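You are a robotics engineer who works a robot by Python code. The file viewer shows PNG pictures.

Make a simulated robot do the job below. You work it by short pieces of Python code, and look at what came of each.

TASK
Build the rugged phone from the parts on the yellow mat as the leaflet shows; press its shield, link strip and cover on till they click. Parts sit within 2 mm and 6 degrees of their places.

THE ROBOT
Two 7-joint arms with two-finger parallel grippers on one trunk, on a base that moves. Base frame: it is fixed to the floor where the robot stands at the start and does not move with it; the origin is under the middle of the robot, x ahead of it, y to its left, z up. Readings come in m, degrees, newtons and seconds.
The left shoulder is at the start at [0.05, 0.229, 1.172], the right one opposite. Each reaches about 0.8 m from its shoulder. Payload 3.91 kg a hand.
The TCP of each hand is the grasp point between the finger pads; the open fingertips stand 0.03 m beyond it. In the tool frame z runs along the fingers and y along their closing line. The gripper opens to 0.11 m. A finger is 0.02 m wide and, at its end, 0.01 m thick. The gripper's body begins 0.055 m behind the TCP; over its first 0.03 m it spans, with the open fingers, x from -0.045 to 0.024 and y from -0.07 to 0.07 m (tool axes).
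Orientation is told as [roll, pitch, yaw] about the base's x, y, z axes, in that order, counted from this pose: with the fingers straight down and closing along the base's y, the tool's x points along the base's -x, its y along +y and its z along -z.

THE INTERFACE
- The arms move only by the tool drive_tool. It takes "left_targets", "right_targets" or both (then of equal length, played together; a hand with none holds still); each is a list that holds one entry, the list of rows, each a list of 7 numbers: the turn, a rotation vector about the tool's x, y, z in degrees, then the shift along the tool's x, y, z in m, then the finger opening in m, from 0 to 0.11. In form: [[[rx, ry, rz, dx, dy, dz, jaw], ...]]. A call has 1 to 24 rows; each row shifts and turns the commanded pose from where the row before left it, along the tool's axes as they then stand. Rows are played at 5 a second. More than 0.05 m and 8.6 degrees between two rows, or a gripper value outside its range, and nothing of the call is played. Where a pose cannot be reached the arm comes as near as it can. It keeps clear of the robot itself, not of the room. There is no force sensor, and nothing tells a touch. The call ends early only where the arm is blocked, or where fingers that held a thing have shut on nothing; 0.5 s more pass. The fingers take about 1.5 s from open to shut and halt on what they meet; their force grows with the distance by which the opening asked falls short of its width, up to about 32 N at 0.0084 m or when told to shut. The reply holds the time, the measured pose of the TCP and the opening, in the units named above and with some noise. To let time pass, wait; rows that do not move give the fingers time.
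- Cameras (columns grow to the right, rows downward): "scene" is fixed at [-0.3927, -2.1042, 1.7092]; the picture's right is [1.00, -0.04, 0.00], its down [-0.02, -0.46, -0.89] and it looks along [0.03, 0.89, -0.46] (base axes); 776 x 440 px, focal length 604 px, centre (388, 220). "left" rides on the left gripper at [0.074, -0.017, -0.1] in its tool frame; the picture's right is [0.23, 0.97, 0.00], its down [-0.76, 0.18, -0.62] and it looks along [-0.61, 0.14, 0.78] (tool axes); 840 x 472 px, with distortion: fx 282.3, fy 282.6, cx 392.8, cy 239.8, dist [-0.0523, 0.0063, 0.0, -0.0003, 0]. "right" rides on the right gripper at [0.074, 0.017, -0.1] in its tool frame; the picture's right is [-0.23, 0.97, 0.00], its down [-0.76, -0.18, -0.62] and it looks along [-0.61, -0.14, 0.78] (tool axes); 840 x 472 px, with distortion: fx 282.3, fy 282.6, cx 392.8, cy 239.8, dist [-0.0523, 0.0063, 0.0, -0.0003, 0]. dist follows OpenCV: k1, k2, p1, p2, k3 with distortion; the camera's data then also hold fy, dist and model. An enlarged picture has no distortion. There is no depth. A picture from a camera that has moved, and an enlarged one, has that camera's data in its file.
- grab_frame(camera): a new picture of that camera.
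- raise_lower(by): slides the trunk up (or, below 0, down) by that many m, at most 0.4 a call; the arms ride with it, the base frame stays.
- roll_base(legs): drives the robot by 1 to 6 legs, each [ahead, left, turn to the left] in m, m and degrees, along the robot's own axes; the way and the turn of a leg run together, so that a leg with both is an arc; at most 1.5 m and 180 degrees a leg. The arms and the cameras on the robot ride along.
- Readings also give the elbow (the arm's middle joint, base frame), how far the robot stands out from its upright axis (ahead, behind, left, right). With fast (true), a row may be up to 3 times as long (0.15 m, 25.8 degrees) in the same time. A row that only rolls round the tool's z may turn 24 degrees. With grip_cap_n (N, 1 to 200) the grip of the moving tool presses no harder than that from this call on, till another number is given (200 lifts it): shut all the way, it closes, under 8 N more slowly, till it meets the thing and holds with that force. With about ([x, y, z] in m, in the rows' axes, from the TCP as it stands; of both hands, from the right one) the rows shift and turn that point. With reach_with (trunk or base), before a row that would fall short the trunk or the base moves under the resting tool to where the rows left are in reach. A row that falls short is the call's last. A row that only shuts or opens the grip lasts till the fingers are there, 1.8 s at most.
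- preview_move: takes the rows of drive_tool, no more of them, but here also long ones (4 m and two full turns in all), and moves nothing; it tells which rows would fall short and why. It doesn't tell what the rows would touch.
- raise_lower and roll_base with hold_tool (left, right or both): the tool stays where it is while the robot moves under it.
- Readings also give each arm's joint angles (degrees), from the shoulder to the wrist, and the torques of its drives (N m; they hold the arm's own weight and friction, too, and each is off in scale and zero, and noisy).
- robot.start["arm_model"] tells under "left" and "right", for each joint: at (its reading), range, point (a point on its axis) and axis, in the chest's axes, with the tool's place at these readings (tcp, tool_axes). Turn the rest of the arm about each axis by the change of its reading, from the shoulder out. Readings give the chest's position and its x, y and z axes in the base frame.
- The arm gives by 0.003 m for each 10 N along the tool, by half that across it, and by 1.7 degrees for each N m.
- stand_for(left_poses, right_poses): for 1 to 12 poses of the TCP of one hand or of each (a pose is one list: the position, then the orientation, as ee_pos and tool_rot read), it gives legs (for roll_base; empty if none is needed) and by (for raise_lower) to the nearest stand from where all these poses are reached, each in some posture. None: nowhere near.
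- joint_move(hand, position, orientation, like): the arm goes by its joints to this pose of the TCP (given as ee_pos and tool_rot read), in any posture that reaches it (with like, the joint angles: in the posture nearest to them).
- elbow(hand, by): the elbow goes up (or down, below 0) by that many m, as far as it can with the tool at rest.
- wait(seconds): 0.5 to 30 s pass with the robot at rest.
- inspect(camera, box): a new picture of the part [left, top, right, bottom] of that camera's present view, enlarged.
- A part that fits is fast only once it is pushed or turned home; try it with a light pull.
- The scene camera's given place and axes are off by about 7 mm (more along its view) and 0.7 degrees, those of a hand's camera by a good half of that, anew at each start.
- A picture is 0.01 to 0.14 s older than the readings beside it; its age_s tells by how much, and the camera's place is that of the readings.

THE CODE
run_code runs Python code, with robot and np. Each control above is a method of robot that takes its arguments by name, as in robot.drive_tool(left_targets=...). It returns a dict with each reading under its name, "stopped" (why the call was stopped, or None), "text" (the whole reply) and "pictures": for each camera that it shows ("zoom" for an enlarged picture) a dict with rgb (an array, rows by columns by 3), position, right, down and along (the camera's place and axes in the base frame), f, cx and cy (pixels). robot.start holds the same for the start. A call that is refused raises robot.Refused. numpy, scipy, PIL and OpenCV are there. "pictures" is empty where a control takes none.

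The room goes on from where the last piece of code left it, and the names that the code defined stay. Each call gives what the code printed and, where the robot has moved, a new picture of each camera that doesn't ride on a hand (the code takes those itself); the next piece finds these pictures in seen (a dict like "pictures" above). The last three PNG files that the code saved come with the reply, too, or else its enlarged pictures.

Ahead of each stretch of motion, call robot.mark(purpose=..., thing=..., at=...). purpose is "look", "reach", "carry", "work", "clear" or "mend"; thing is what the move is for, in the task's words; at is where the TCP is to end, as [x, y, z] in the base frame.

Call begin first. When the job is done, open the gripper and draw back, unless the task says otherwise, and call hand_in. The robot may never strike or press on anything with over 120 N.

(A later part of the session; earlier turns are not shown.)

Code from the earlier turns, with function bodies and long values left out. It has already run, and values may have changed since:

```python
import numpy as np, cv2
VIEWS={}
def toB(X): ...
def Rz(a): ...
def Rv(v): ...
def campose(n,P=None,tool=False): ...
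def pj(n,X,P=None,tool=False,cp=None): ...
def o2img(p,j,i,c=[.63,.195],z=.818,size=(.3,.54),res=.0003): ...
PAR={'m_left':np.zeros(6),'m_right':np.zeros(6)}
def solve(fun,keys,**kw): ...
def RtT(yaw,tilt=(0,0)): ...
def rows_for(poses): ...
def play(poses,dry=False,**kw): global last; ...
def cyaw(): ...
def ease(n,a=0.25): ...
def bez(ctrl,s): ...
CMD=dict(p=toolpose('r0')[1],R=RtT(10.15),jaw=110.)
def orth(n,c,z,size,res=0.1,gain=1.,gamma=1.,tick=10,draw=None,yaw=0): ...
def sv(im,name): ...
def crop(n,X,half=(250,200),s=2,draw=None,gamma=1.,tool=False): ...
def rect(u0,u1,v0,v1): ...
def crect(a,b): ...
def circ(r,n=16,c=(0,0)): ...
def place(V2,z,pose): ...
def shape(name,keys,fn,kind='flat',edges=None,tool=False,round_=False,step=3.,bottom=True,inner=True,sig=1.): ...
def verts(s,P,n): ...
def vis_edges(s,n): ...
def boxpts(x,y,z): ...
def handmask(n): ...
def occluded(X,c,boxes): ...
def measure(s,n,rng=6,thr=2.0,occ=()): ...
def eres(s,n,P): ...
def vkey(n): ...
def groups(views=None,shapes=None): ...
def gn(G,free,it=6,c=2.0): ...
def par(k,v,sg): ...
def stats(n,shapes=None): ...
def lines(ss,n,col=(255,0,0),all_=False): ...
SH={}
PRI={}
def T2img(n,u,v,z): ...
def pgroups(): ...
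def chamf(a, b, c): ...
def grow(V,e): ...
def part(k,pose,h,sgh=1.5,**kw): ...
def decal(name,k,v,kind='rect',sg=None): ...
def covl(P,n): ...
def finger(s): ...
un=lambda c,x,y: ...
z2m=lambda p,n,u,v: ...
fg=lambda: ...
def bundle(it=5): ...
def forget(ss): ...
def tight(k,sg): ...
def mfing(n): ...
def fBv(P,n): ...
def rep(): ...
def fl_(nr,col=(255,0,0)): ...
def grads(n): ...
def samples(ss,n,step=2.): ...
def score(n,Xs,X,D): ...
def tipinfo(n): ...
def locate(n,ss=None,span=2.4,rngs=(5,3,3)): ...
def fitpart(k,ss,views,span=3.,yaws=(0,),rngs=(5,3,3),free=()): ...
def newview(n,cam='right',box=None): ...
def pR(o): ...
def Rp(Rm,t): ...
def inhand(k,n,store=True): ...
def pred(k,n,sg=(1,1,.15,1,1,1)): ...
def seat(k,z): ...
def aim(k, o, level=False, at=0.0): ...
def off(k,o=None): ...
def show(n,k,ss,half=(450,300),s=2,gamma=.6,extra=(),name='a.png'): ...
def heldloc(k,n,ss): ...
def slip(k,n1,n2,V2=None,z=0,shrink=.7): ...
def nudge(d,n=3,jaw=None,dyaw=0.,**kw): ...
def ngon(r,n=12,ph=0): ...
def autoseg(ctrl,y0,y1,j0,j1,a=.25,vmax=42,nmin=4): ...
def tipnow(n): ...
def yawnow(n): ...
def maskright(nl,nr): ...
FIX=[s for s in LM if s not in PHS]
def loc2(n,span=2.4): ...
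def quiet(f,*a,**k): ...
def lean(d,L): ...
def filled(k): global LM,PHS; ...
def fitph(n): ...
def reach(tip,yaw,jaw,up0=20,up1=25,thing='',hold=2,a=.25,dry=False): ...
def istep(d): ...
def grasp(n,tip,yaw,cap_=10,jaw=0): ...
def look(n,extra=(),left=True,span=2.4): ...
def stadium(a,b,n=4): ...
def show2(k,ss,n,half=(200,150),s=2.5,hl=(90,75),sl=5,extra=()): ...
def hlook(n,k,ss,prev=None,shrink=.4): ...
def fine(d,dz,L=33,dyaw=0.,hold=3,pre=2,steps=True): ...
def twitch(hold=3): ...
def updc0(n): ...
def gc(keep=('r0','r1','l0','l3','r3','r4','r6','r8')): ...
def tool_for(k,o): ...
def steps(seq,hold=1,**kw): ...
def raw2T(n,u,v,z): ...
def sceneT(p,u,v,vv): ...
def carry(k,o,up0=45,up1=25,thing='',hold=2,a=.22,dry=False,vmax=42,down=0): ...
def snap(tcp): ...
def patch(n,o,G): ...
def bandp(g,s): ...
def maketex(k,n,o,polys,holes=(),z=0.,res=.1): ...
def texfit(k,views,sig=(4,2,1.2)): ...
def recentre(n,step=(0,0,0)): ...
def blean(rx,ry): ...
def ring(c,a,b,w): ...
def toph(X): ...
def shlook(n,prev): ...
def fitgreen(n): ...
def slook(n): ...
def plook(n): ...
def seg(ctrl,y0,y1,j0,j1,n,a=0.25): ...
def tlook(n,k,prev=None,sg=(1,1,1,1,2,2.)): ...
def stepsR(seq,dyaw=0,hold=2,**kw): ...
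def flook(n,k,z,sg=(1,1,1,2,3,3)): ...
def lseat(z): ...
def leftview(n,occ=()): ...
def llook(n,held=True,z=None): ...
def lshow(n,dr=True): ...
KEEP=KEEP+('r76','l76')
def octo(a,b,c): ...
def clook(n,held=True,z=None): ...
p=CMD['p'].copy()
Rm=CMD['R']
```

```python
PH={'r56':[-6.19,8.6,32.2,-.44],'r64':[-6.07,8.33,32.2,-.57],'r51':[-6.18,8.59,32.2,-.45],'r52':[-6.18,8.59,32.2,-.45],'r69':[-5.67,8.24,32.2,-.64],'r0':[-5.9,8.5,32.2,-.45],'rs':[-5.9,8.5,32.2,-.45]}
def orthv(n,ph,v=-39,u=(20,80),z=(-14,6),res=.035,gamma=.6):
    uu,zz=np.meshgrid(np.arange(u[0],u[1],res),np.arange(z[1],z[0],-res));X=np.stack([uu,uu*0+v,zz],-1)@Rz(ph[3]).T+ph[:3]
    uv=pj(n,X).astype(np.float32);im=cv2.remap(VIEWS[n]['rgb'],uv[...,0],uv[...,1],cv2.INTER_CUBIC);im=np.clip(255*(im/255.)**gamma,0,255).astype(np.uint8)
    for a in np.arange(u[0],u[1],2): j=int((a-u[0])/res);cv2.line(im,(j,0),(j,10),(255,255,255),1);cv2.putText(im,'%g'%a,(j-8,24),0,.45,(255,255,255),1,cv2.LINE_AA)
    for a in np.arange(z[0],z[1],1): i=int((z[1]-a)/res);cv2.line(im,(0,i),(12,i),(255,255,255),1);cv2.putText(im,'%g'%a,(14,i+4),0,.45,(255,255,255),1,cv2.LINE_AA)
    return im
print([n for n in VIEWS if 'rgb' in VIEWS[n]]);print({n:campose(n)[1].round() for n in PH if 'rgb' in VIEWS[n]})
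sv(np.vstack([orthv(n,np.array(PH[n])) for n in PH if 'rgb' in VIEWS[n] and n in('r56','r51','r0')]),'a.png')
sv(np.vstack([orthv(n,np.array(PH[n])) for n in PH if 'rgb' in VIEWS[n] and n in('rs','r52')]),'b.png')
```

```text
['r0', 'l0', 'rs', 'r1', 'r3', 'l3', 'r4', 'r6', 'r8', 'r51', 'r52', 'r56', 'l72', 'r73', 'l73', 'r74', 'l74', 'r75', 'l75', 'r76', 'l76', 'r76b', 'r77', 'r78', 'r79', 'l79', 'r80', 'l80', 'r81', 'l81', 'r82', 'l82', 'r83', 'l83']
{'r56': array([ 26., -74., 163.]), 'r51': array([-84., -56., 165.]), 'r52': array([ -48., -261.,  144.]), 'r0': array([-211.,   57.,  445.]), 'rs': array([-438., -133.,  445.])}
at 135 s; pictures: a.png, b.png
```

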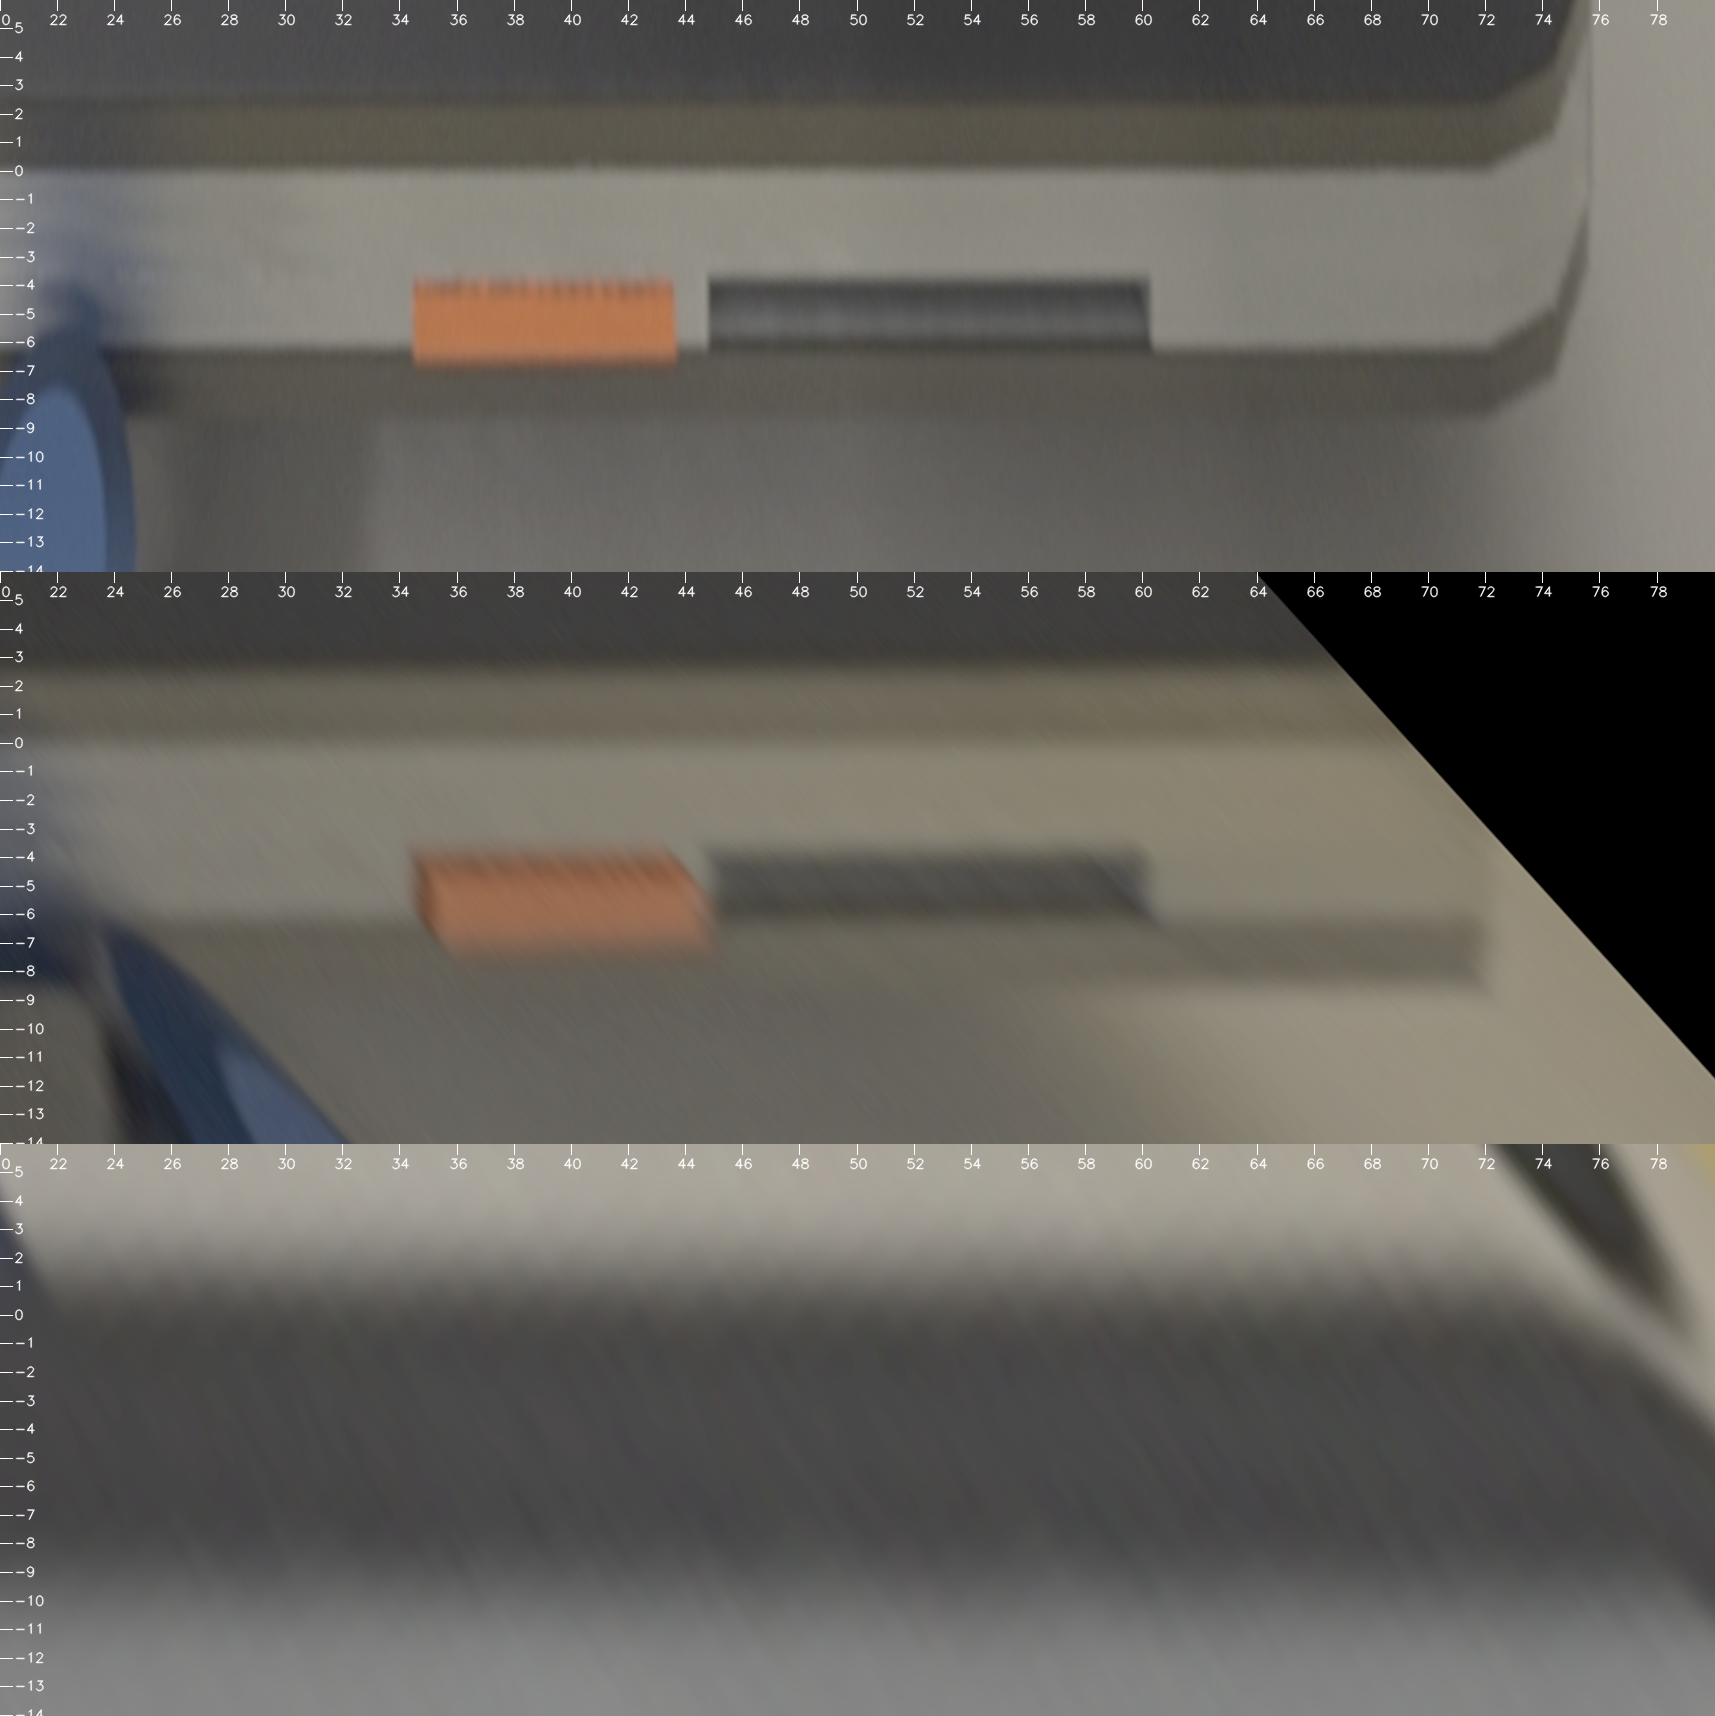

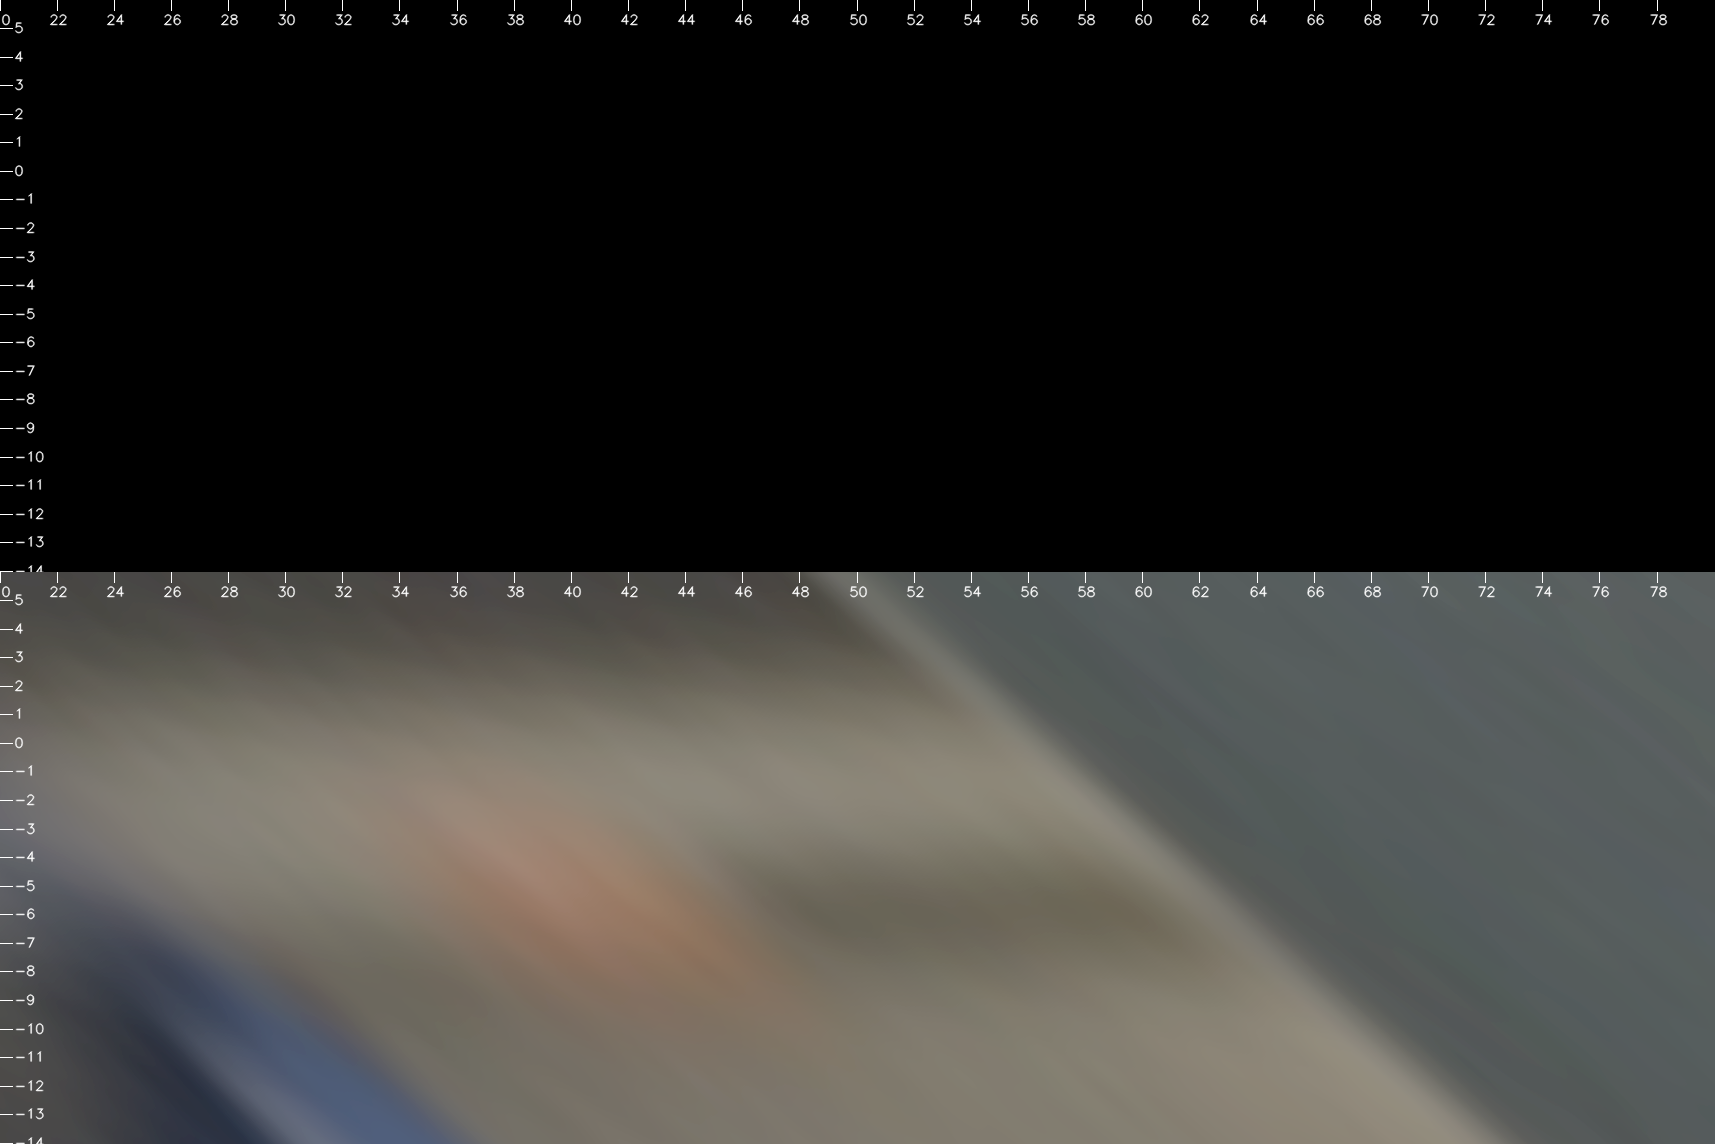

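```python
par('o_sim',[-85.2,190.4,9.3,0,-1.5,0],[2,2,1,2,1.5,0]);par('h_sim',[1.6,0],[.5,0]);par('sim_b',[7.45,25.2,1.5,2],[.3,.5,.3,.3])
def simout(P):
    a,L,c,d=P['sim_b'];return np.array([[-a,0],[a,0],[a,L-d],[a-c,L],[-a+c,L],[-a,L-d]])
shape('sim',['o_sim','sim_b','h_sim'],lambda P,n:tuple(place(simout(P),z,P['o_sim']) for z in(0,-P['h_sim'][0])),'solid',edges=[1,2,3,4,5],step=2.5);SH['sim']['sil']=True
par('sim_l',[8.5,1.7,.7,-2.3],[.3,.3,.5,.5]);shape('sim_l',['o_sim','sim_l'],lambda P,n:tuple(place(rect(-P['sim_l'][0],P['sim_l'][0],-P['sim_l'][1],0),z,P['o_sim']) for z in P['sim_l'][2:]),'solid',step=2.5)
par('sim_w',[4.6,8.3,21,1.7,.1],[.3,.5,.5,.3,.05])
shape('sim_w',['o_sim','sim_w'],lambda P,n:(place((lambda a,v0,v1,c,z:np.array([[-a,v0],[a-c,v0],[a,v0+c],[a,v1],[-a,v1]]))(*P['sim_w']),P['sim_w'][4],P['o_sim']),None),step=2.)
decal('sim_g','sim',[0,15.2,.15,6.3,7.8],sg=[.3,.5,.05,.3,.3]);SH['sim_g']['step']=2.
SM=['sim','sim_l','sim_w','sim_g'];SF=['sim_b','h_sim','sim_l','sim_w','sim_g']
fitpart('sim',SM,['r1','r0','l83','l76'],span=.8,rngs=(4,3,3),free=SF)
o=PAR['o_sim'];c=o[:3]+[0,12,0]
sv([crop(n,c,h,s,gamma=.6,draw=lines(SM,n)) for n,h,s in(('r1',(130,110),4),('l83',(80,80),5.5))],'a.png')
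sv([crop(n,c,h,s,gamma=.6) for n,h,s in(('r1',(130,110),4),('l83',(80,80),5.5))],'b.png');print(verts('pS',PAR,'r1'))
```

```text
sim [-85.27 190.03   9.01  -0.38  -0.15   0.  ] sd [0.01 0.02 0.05 0.05 0.13 0.  ] [{'sim': (22, 22), 'sim_l': (19, 21), 'sim_w': (15, 15), 'sim_g': (10, 10)}, {'sim': (22, 22), 'sim_l': (8, 9), 'sim_w': (15, 15), 'sim_g': (10, 10)}, {'sim': (21, 22), 'sim_l': (9, 9), 'sim_w': (15, 15), 'sim_g': (10, 10)}, {'sim': (21, 22), 'sim_l': (9, 9), 'sim_w': (15, 15), 'sim_g': (10, 10)}] {'sim_b': array([ 7.4 , 25.79,  1.44,  1.95]), 'h_sim': array([1.79, 0.  ]), 'sim_l': array([ 8.44,  1.68,  0.61, -1.85]), 'sim_w': array([ 4.56,  8.6 , 21.22,  1.66,  0.12]), 'sim_g': array([ 0.  , 15.5 ,  0.16,  6.45,  7.97])}
[[-105.    211.81   13.94]
 [ -94.55  211.74   13.94]
 [ -94.44  228.77   13.94]
 [-104.9   228.83   13.94]
 [-105.    211.81    6.67]
 [ -94.55  211.74    6.67]
 [ -94.44  228.77    6.67]
 [-104.9   228.83    6.67]]
at 135 s; pictures: a.png, b.png
```

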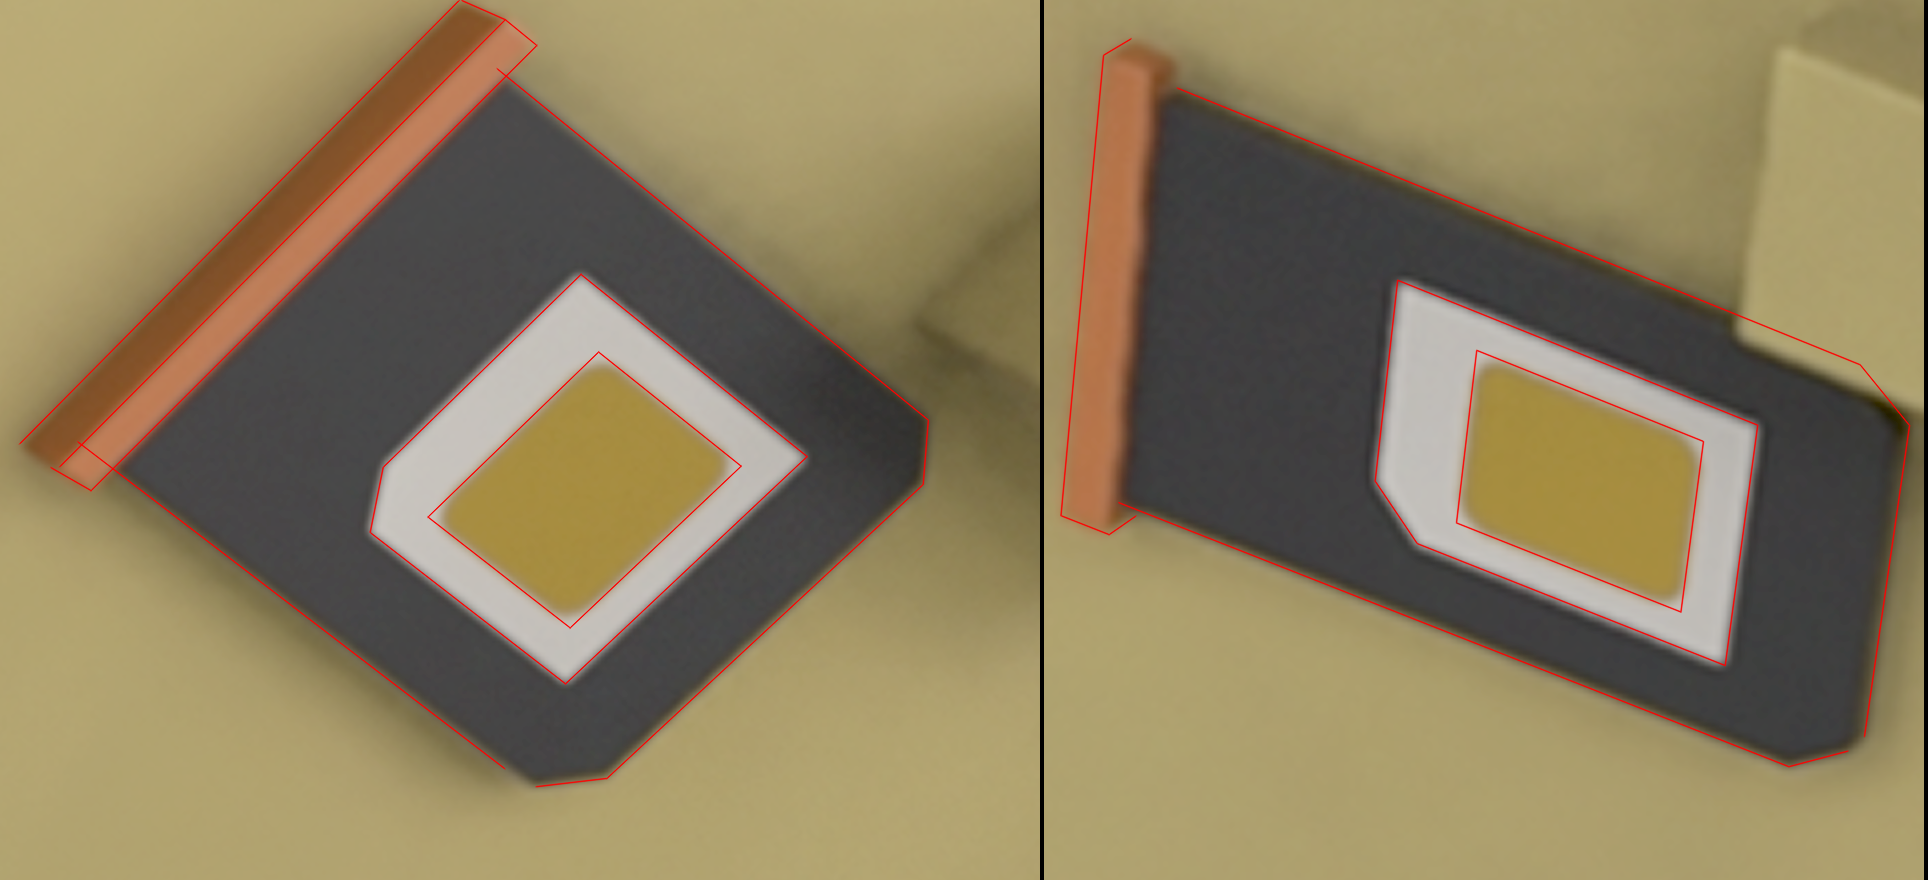

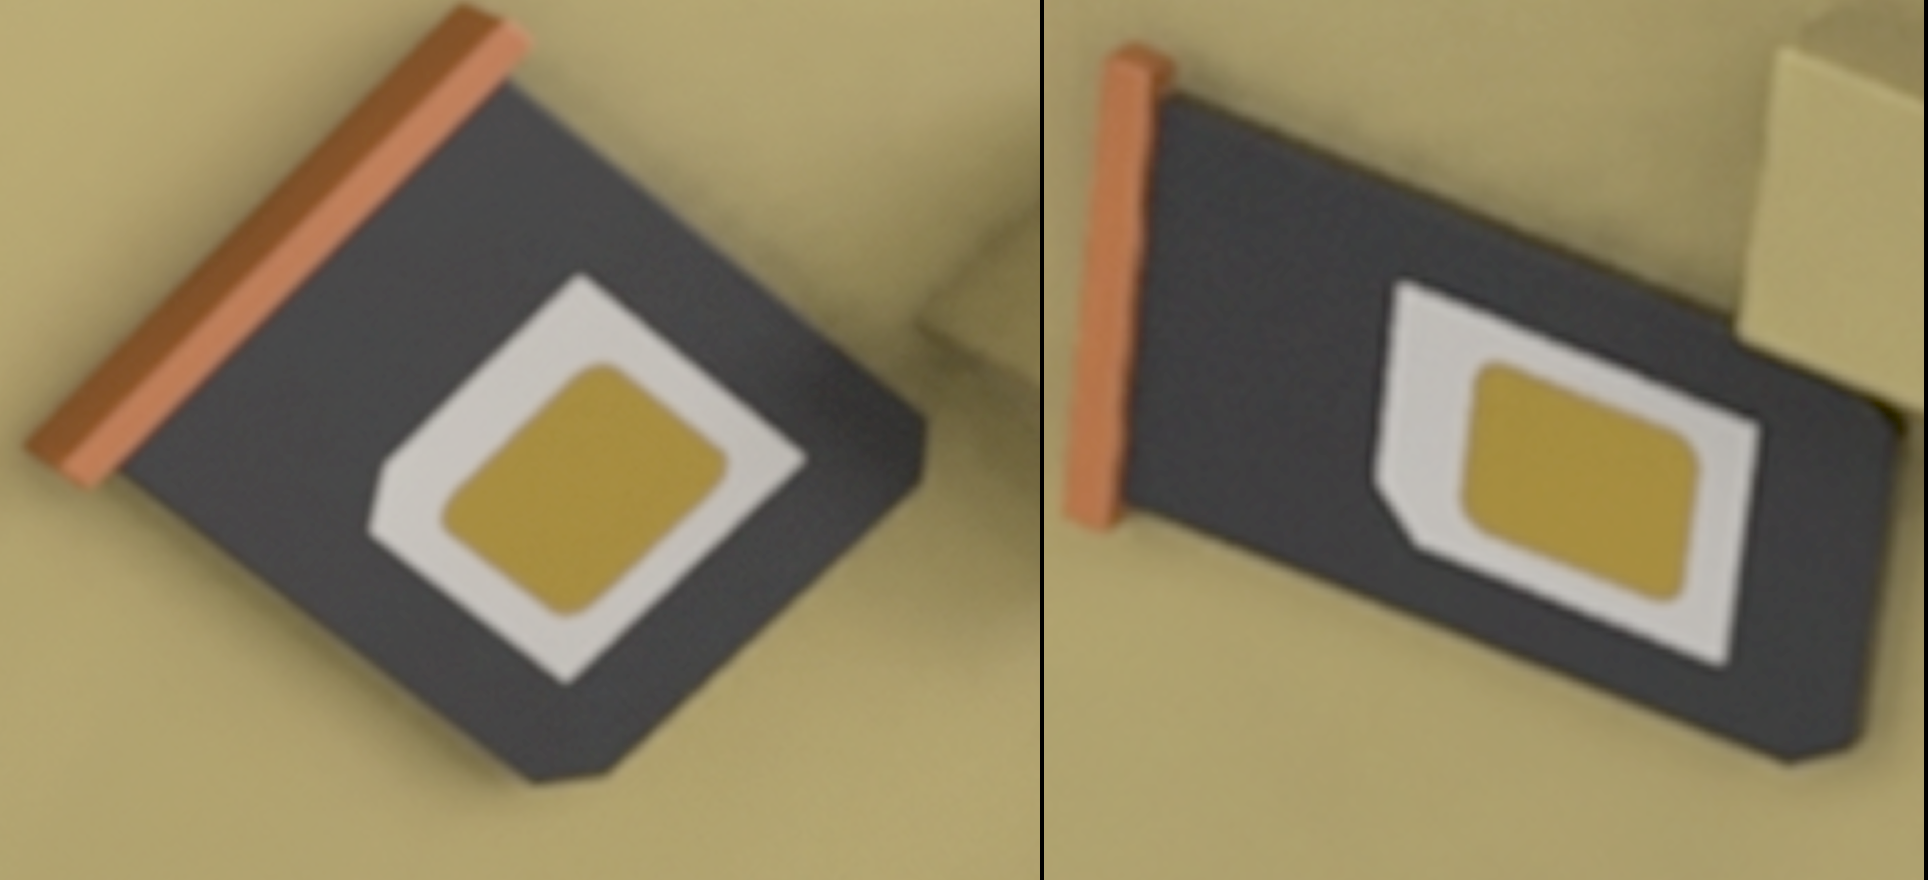

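```python
print(verts('fA',PAR,'r83'),verts('fB',PAR,'r83'))
o=PAR['o_sim'];tipM=o[:3]+Rz(o[3])@[0,-5.5,0];tipM[2]=7.7
dr=[(np.c_[np.vstack([rect(a,b,-10,10),rect(a,b,-10,10)[:1]])+tipM[:2],np.full(5,14.)],(255,0,0)) for a,b in((-23,-13),(13,23))]
sv([orth(n,(-88,188),14,(70,80),res=.1,gamma=.6,draw=dr) for n in ['r1','l83']],'a.png')
reach(tipM,90+o[3],26,up0=10,up1=48,thing='SIM tray',hold=3,dry=True)
```

```text
[[  9.67 -26.3   30.06]
 [  9.67 -22.8   30.06]
 [ -9.73 -22.8   30.06]
 [ -9.73 -22.8   25.06]] [[ 9.73 26.3  29.94]
 [ 9.73 22.8  29.94]
 [-9.67 22.8  29.94]
 [-9.67 22.8  24.94]]
[[ -9.5  14.   84.2   4.8  44. ]
 [-10.7  16.6  85.5   8.3  44. ]
 [-15.1  26.6  86.9  14.1  35. ]
 [-25.1  48.9  87.3  22.2  26. ]
 [-37.4  76.4  85.9  30.4  26. ]
 [-50.  104.8  82.9  38.5  26. ]
 [-61.7 130.9  78.4  46.6  26. ]
 [-71.4 152.5  72.5  54.8  26. ]
 [-78.5 168.4  65.5  62.9  26. ]
 [-82.9 178.3  57.5  71.   26. ]
 [-85.  183.   49.   79.2  26. ]
 [-85.4 184.   42.6  85.   26. ]
 [-85.5 184.1  38.7  88.5  26. ]
 [-85.5 184.1  37.4  89.6  26. ]
 [-85.5 184.1  37.4  89.6  26. ]
 [-85.5 184.1  37.4  89.6  26. ]
 [-85.5 184.1  37.4  89.6  26. ]]
every row is in reach
at 135 s; pictures: scene, a.png
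```

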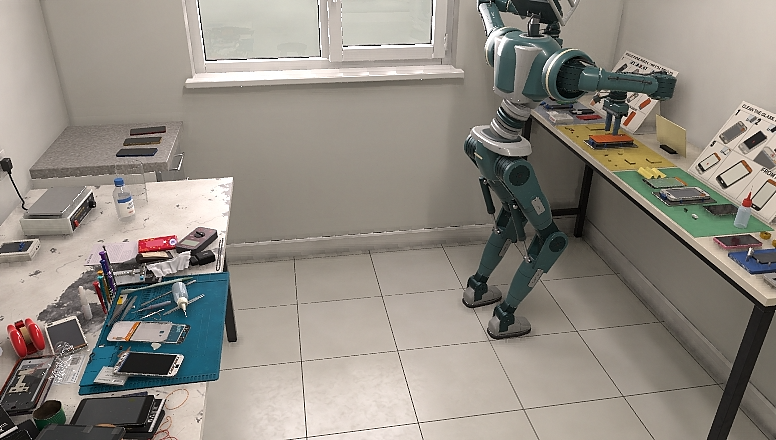

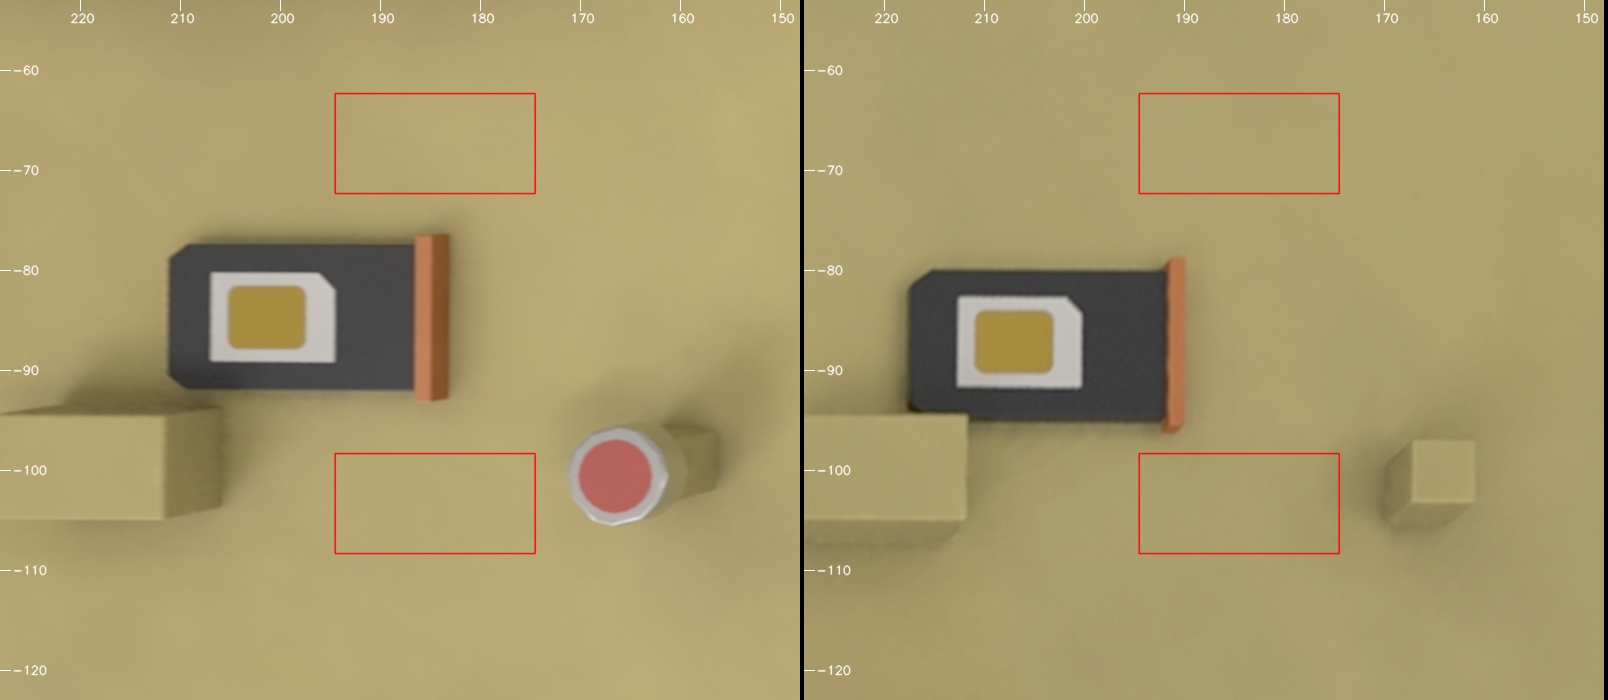

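```python
tipM[2]=7.3
reach(tipM,90+o[3],26,up0=10,up1=48,thing='SIM tray',hold=3)
KEEP=KEEP+('r83','l83');gc(KEEP);newview('r84');print(locate('r84',FIX+SM));print(yawnow('r84'),(tipnow('r84')-o[:3])@Rz(o[3]))
fitpart('sim',SM,['r84','r1','r0','l83','l76'],span=0,rngs=(3,3),free=SF)
sv([crop('r84',o[:3]+[0,10,0],(260,230),3,gamma=.6,draw=lines(SM,'r84'))],'a.png')
```

```text
t 138.8 stopped None cmd [-85.47 184.1   37.  ] ee [-85.7  185.63  38.5 ] [0.0, 0.0, 97.5] w 0.0257 q [80.5, -4.7, -103.7, 85.4, 81.4, -76.6, 13.1] tq [15.21, -1.54, 7.94, 0.02, 0.05, -0.02, 0.02] trunk [-0.392, 0.111]
r84 inl 75 / 83 d [ 0.   -0.64 -0.21  0.07  0.03 -0.02] sd [0.04 0.04 0.07 0.05 0.07 0.03]
   tip [-85.42 184.37   8.27] tip-cmd [0.05 0.27 1.27] rot-cmd [ 0.04  0.03 -0.33]
{'mat': (11, 11), 'pS': (3, 4), 'sim': (15, 22), 'sim_l': (21, 21), 'sim_w': (15, 15), 'sim_g': (10, 10)}
89.28968441991942 [-0.11 -5.67 -0.74]
sim [-85.26 189.99   9.03  -0.34  -0.18   0.  ] sd [0.01 0.02 0.05 0.04 0.11 0.  ] [{'sim': (15, 22), 'sim_l': (21, 21), 'sim_w': (15, 15), 'sim_g': (10, 10)}, {'sim': (22, 22), 'sim_l': (19, 21), 'sim_w': (15, 15), 'sim_g': (10, 10)}, {'sim': (21, 22), 'sim_l': (9, 9), 'sim_w': (15, 15), 'sim_g': (10, 10)}, {'sim': (21, 22), 'sim_l': (9, 9), 'sim_w': (15, 15), 'sim_g': (10, 10)}, {'sim': (21, 22), 'sim_l': (9, 9), 'sim_w': (15, 15), 'sim_g': (10, 10)}] {'sim_b': array([ 7.4 , 25.83,  1.44,  1.96]), 'h_sim': array([1.8, 0. ]), 'sim_l': array([ 8.44,  1.64,  0.61, -1.85]), 'sim_w': array([ 4.55,  8.66, 21.25,  1.67,  0.11]), 'sim_g': array([-0.01, 15.54,  0.15,  6.47,  8.  ])}
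at 139 s; pictures: scene, a.png
```

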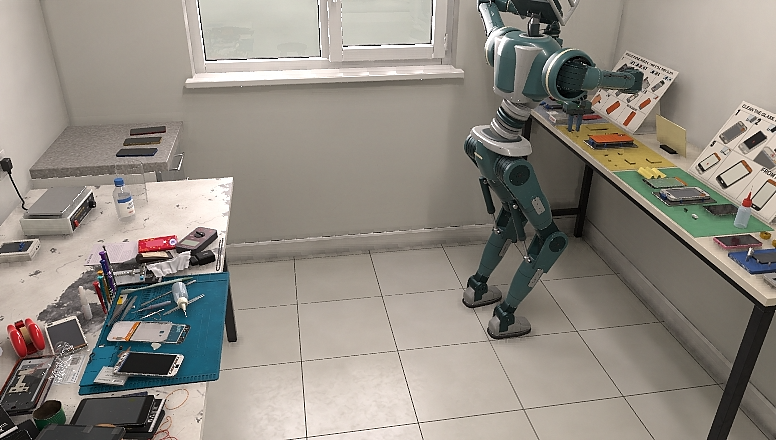

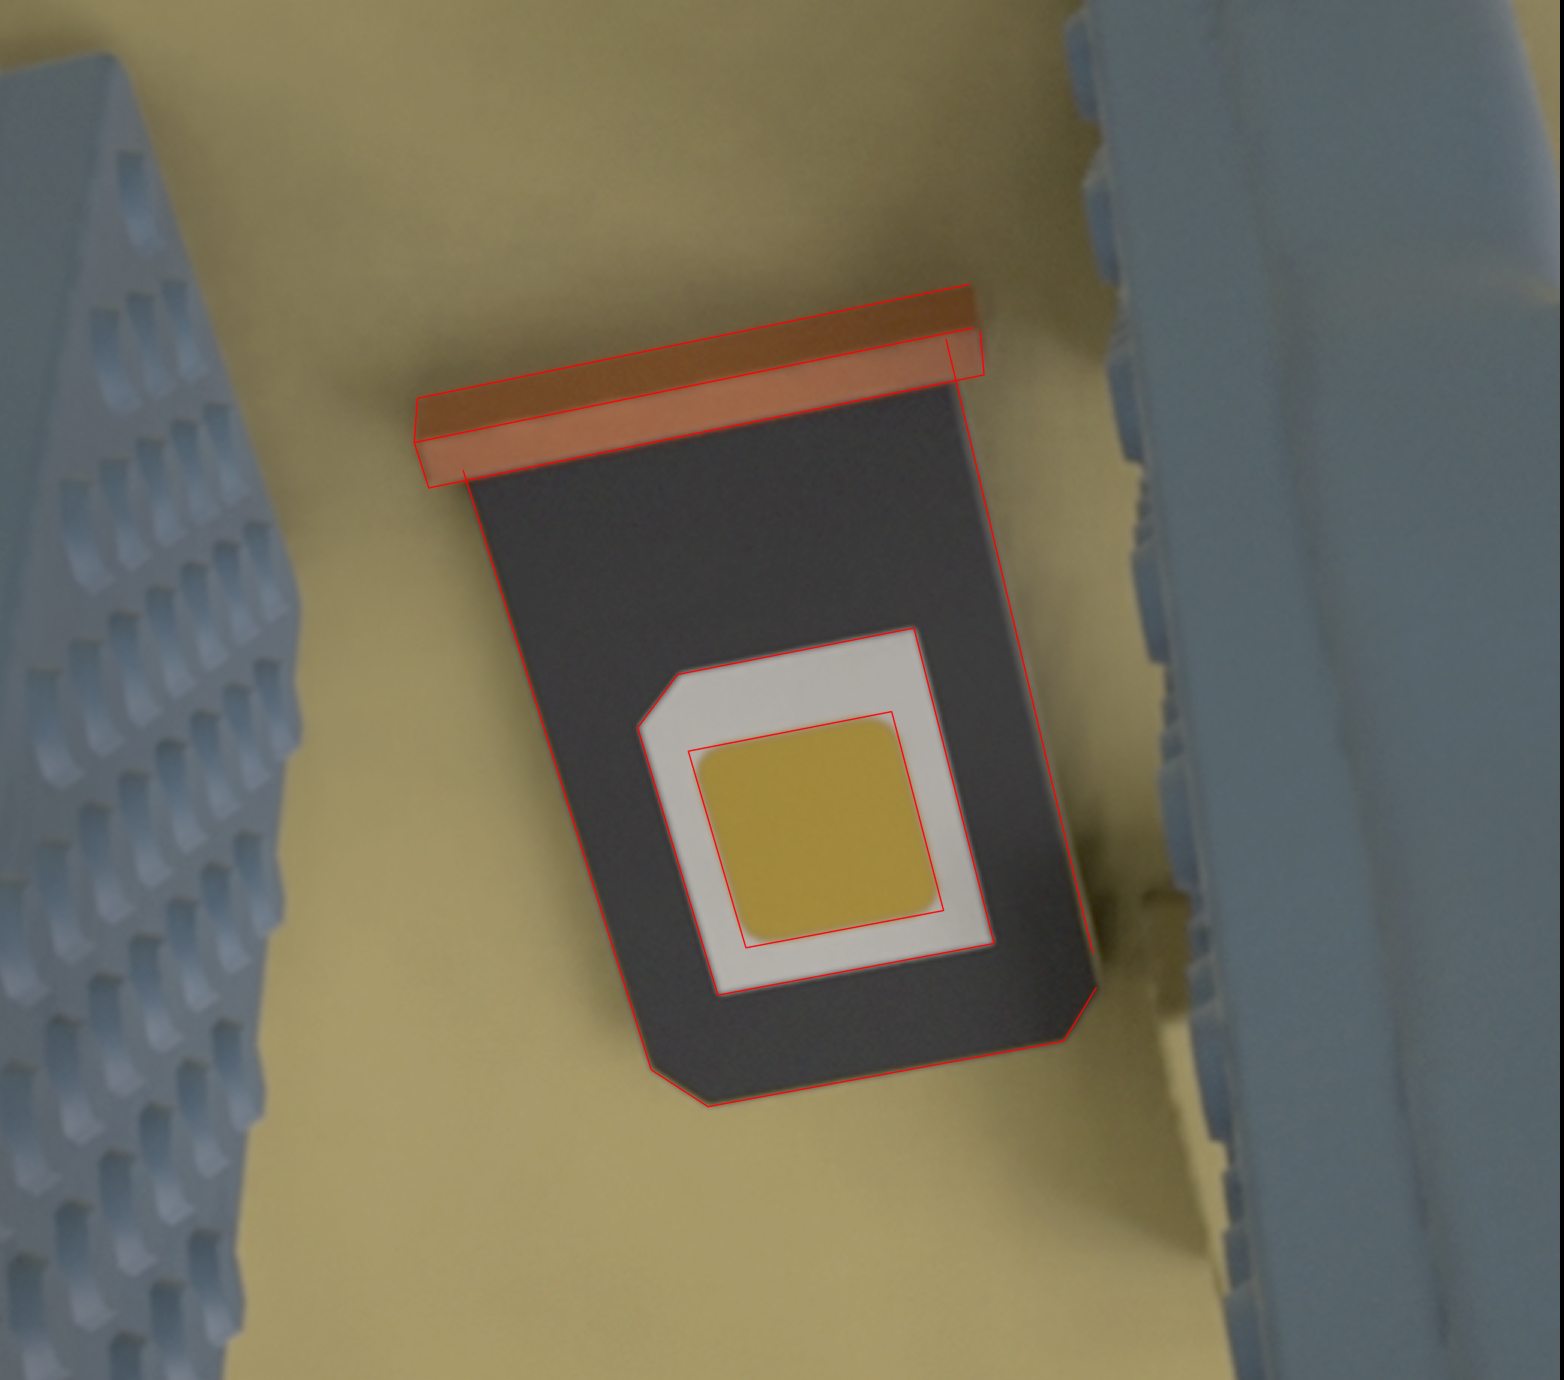

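```python
maketex('sim','r84',PAR['o_sim'],[rect(-6,6,6.5,23.2)],z=.12,res=.08)
p=CMD['p']+[0,0,-1.1]
play([(p,CMD['R'],26),(p,CMD['R'],22),(p,CMD['R'],0)],grip_cap_n=10)
newview('r85');PAR['v_r85']=PAR['v_r84'].copy();print(locate('r85',FIX,span=0))
par('o_sim',PAR['o_sim'],(1,1,1,3,3,3));texfit('sim',['r85'],sig=(8,4,2,1.2));fitpart('sim',SM,['r85'],span=0,rngs=(3,3));inhand('sim','r85')
l='l85';newview(l,'left');PAR['v_'+l]=PAR['v_l83'].copy();PRI['v_'+l]=(PAR['v_l83'].copy(),np.array([.5,.3,.3,.05,.05,.05]))
sv([crop('r85',o[:3]+[0,10,0],(200,230),2.5,gamma=.6,draw=lines(SM,'r85')),crop(l,o[:3]+[0,10,0],(90,110),5,gamma=.6,draw=lines(SM,l))],'a.png')
```

```text
t 140.1 stopped None cmd [-85.47 184.1   35.9 ] ee [-86.46 184.53  36.1 ] [-0.1, 0.1, 97.6] w 0.0167 q [80.3, -4.7, -103.8, 85.5, 81.2, -76.5, 13.0] tq [14.95, -2.24, 7.81, 0.02, 0.05, 0.0, -0.05] trunk [-0.392, 0.111]
r85 inl 11 / 11 d [-0.04  0.    0.01  0.01  0.    0.02] sd [0.16 0.6  0.58 0.09 0.09 0.04]
   tip [-86.13 184.86   6.8 ] tip-cmd [-0.66  0.76  0.9 ] rot-cmd [-0.01 -0.02 -0.02]
{'mat': (11, 11)}
sim tex [-85.02 191.04   7.25  -0.18  -0.91   1.77] sd [0.09 0.32 0.5  0.13 0.27 0.31] cc [-0.13]
sim [-84.55 190.3    8.46   2.71  -0.59  -0.52] sd [0.1  0.29 0.47 0.28 0.29 0.58] [{'sim': (6, 10), 'sim_l': (10, 15), 'sim_w': (3, 13), 'sim_g': (3, 10)}] {}
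   in hand [ -5.45  -1.54  -1.67 -86.88  -0.51   0.57]
at 140 s; pictures: scene, a.png
```

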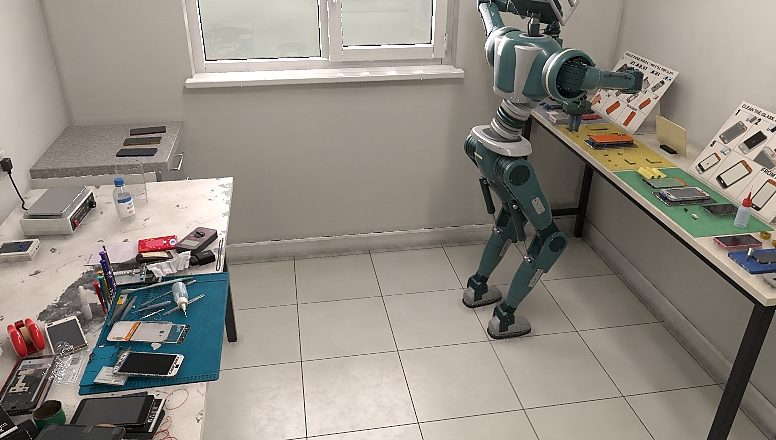

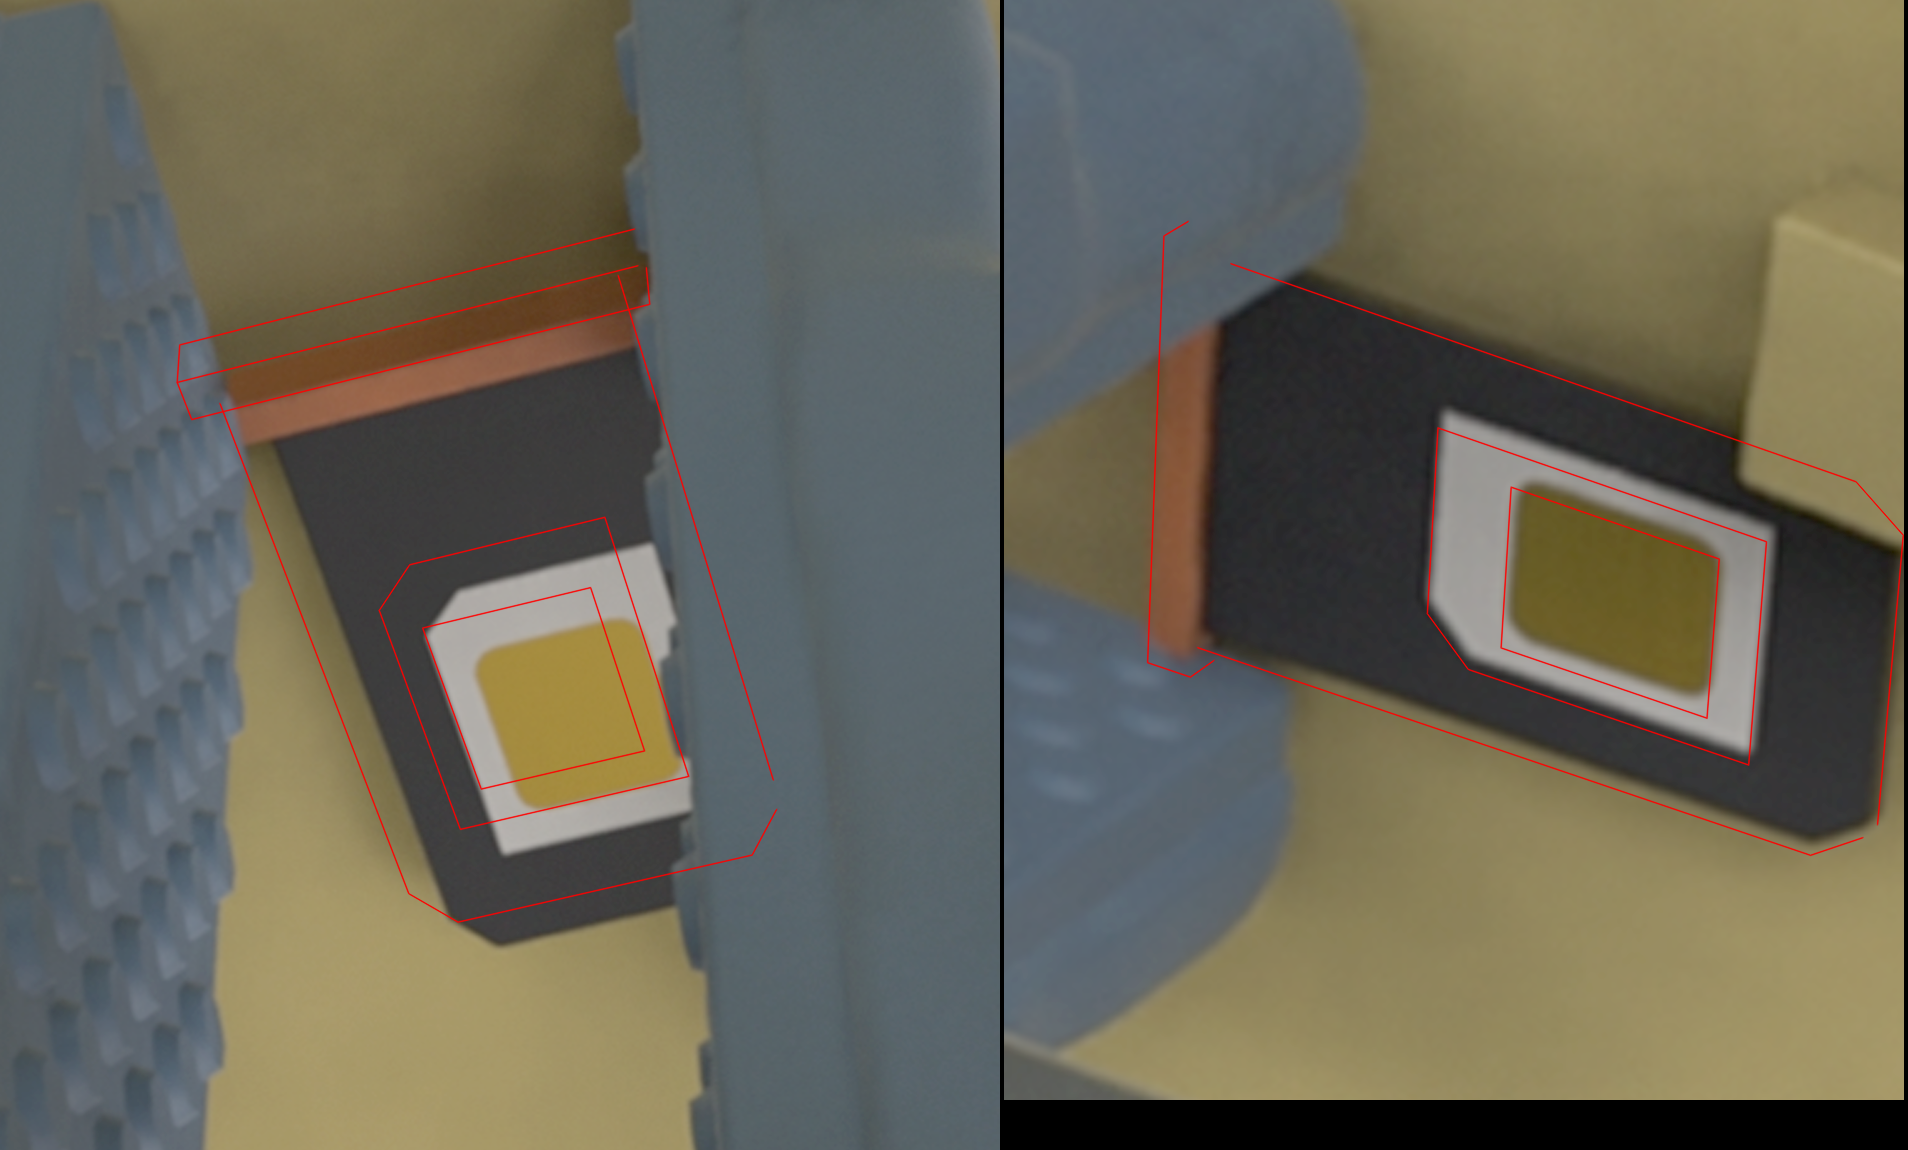

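```python
print({s:verts(s,PAR,'r84')[:4].mean(0).round(1) for s in FIX})
def stand(nm,c,sz):
    par(nm,[*c,*sz,14.05,-.4],[1,1,.5,.5,.15,.2])
    shape(nm,[nm],lambda P,n,nm=nm:tuple(place(crect(*P[nm][2:4]),z,np.r_[P[nm][:2],0,P[nm][5]]) for z in(P[nm][4],7.1)),'solid',step=2.,bottom=False);SH[nm]['static']=True
stand('pM',(-100.1,164.2),(6.2,6.2))
for rng in(6,3,3):
    for n in('r84','l83','l76'): measure('pM',n,rng,thr=1.)
    gn(groups(['r84','l83','l76'],['pM']),['pM'])
print(PAR['pM'],[stats(n,['pM']) for n in('r84','l83')])
# mat texture as reference between r84 and r85
PAR['o_matx']=np.array([-85,150,7.15,0,0,0.]);maketex('matx','r84',PAR['o_matx'],[rect(-8,30,-25,12)],z=0,res=.15)
sv([crop(n,[-85,150,7],(700,500),.7,gamma=.6,draw=lines(FIX+['pM'],n)) for n in('r84','r85')],'a.png')
```

```text
{'sFL': array([87.2, 54.7, 13.2]), 'sNL': array([-95.4,  55.8,  13.2]), 'sNR': array([-95.9, -34.8,  13.2]), 'sFR': array([ 86.7, -35.9,  13.2]), 'mat': array([-1.9,  8.2,  6.7]), 'bar': array([ 59.7, 120. ,  13.9]), 'pS': array([-99.7, 220.3,  13.9]), 'pA': array([-21.6, -99.5,  13.9]), 'pB': array([-84.7, -99.1,  13.9]), 'pC': array([ -99. , -159.1,   13.9]), 'pD': array([ -99.2, -207.2,   13.9])}
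[-100.15  164.15    6.33    6.26   14.07   -0.42] [{'pM': (8, 12)}, {'pM': (12, 12)}]
at 140 s; pictures: a.png
```

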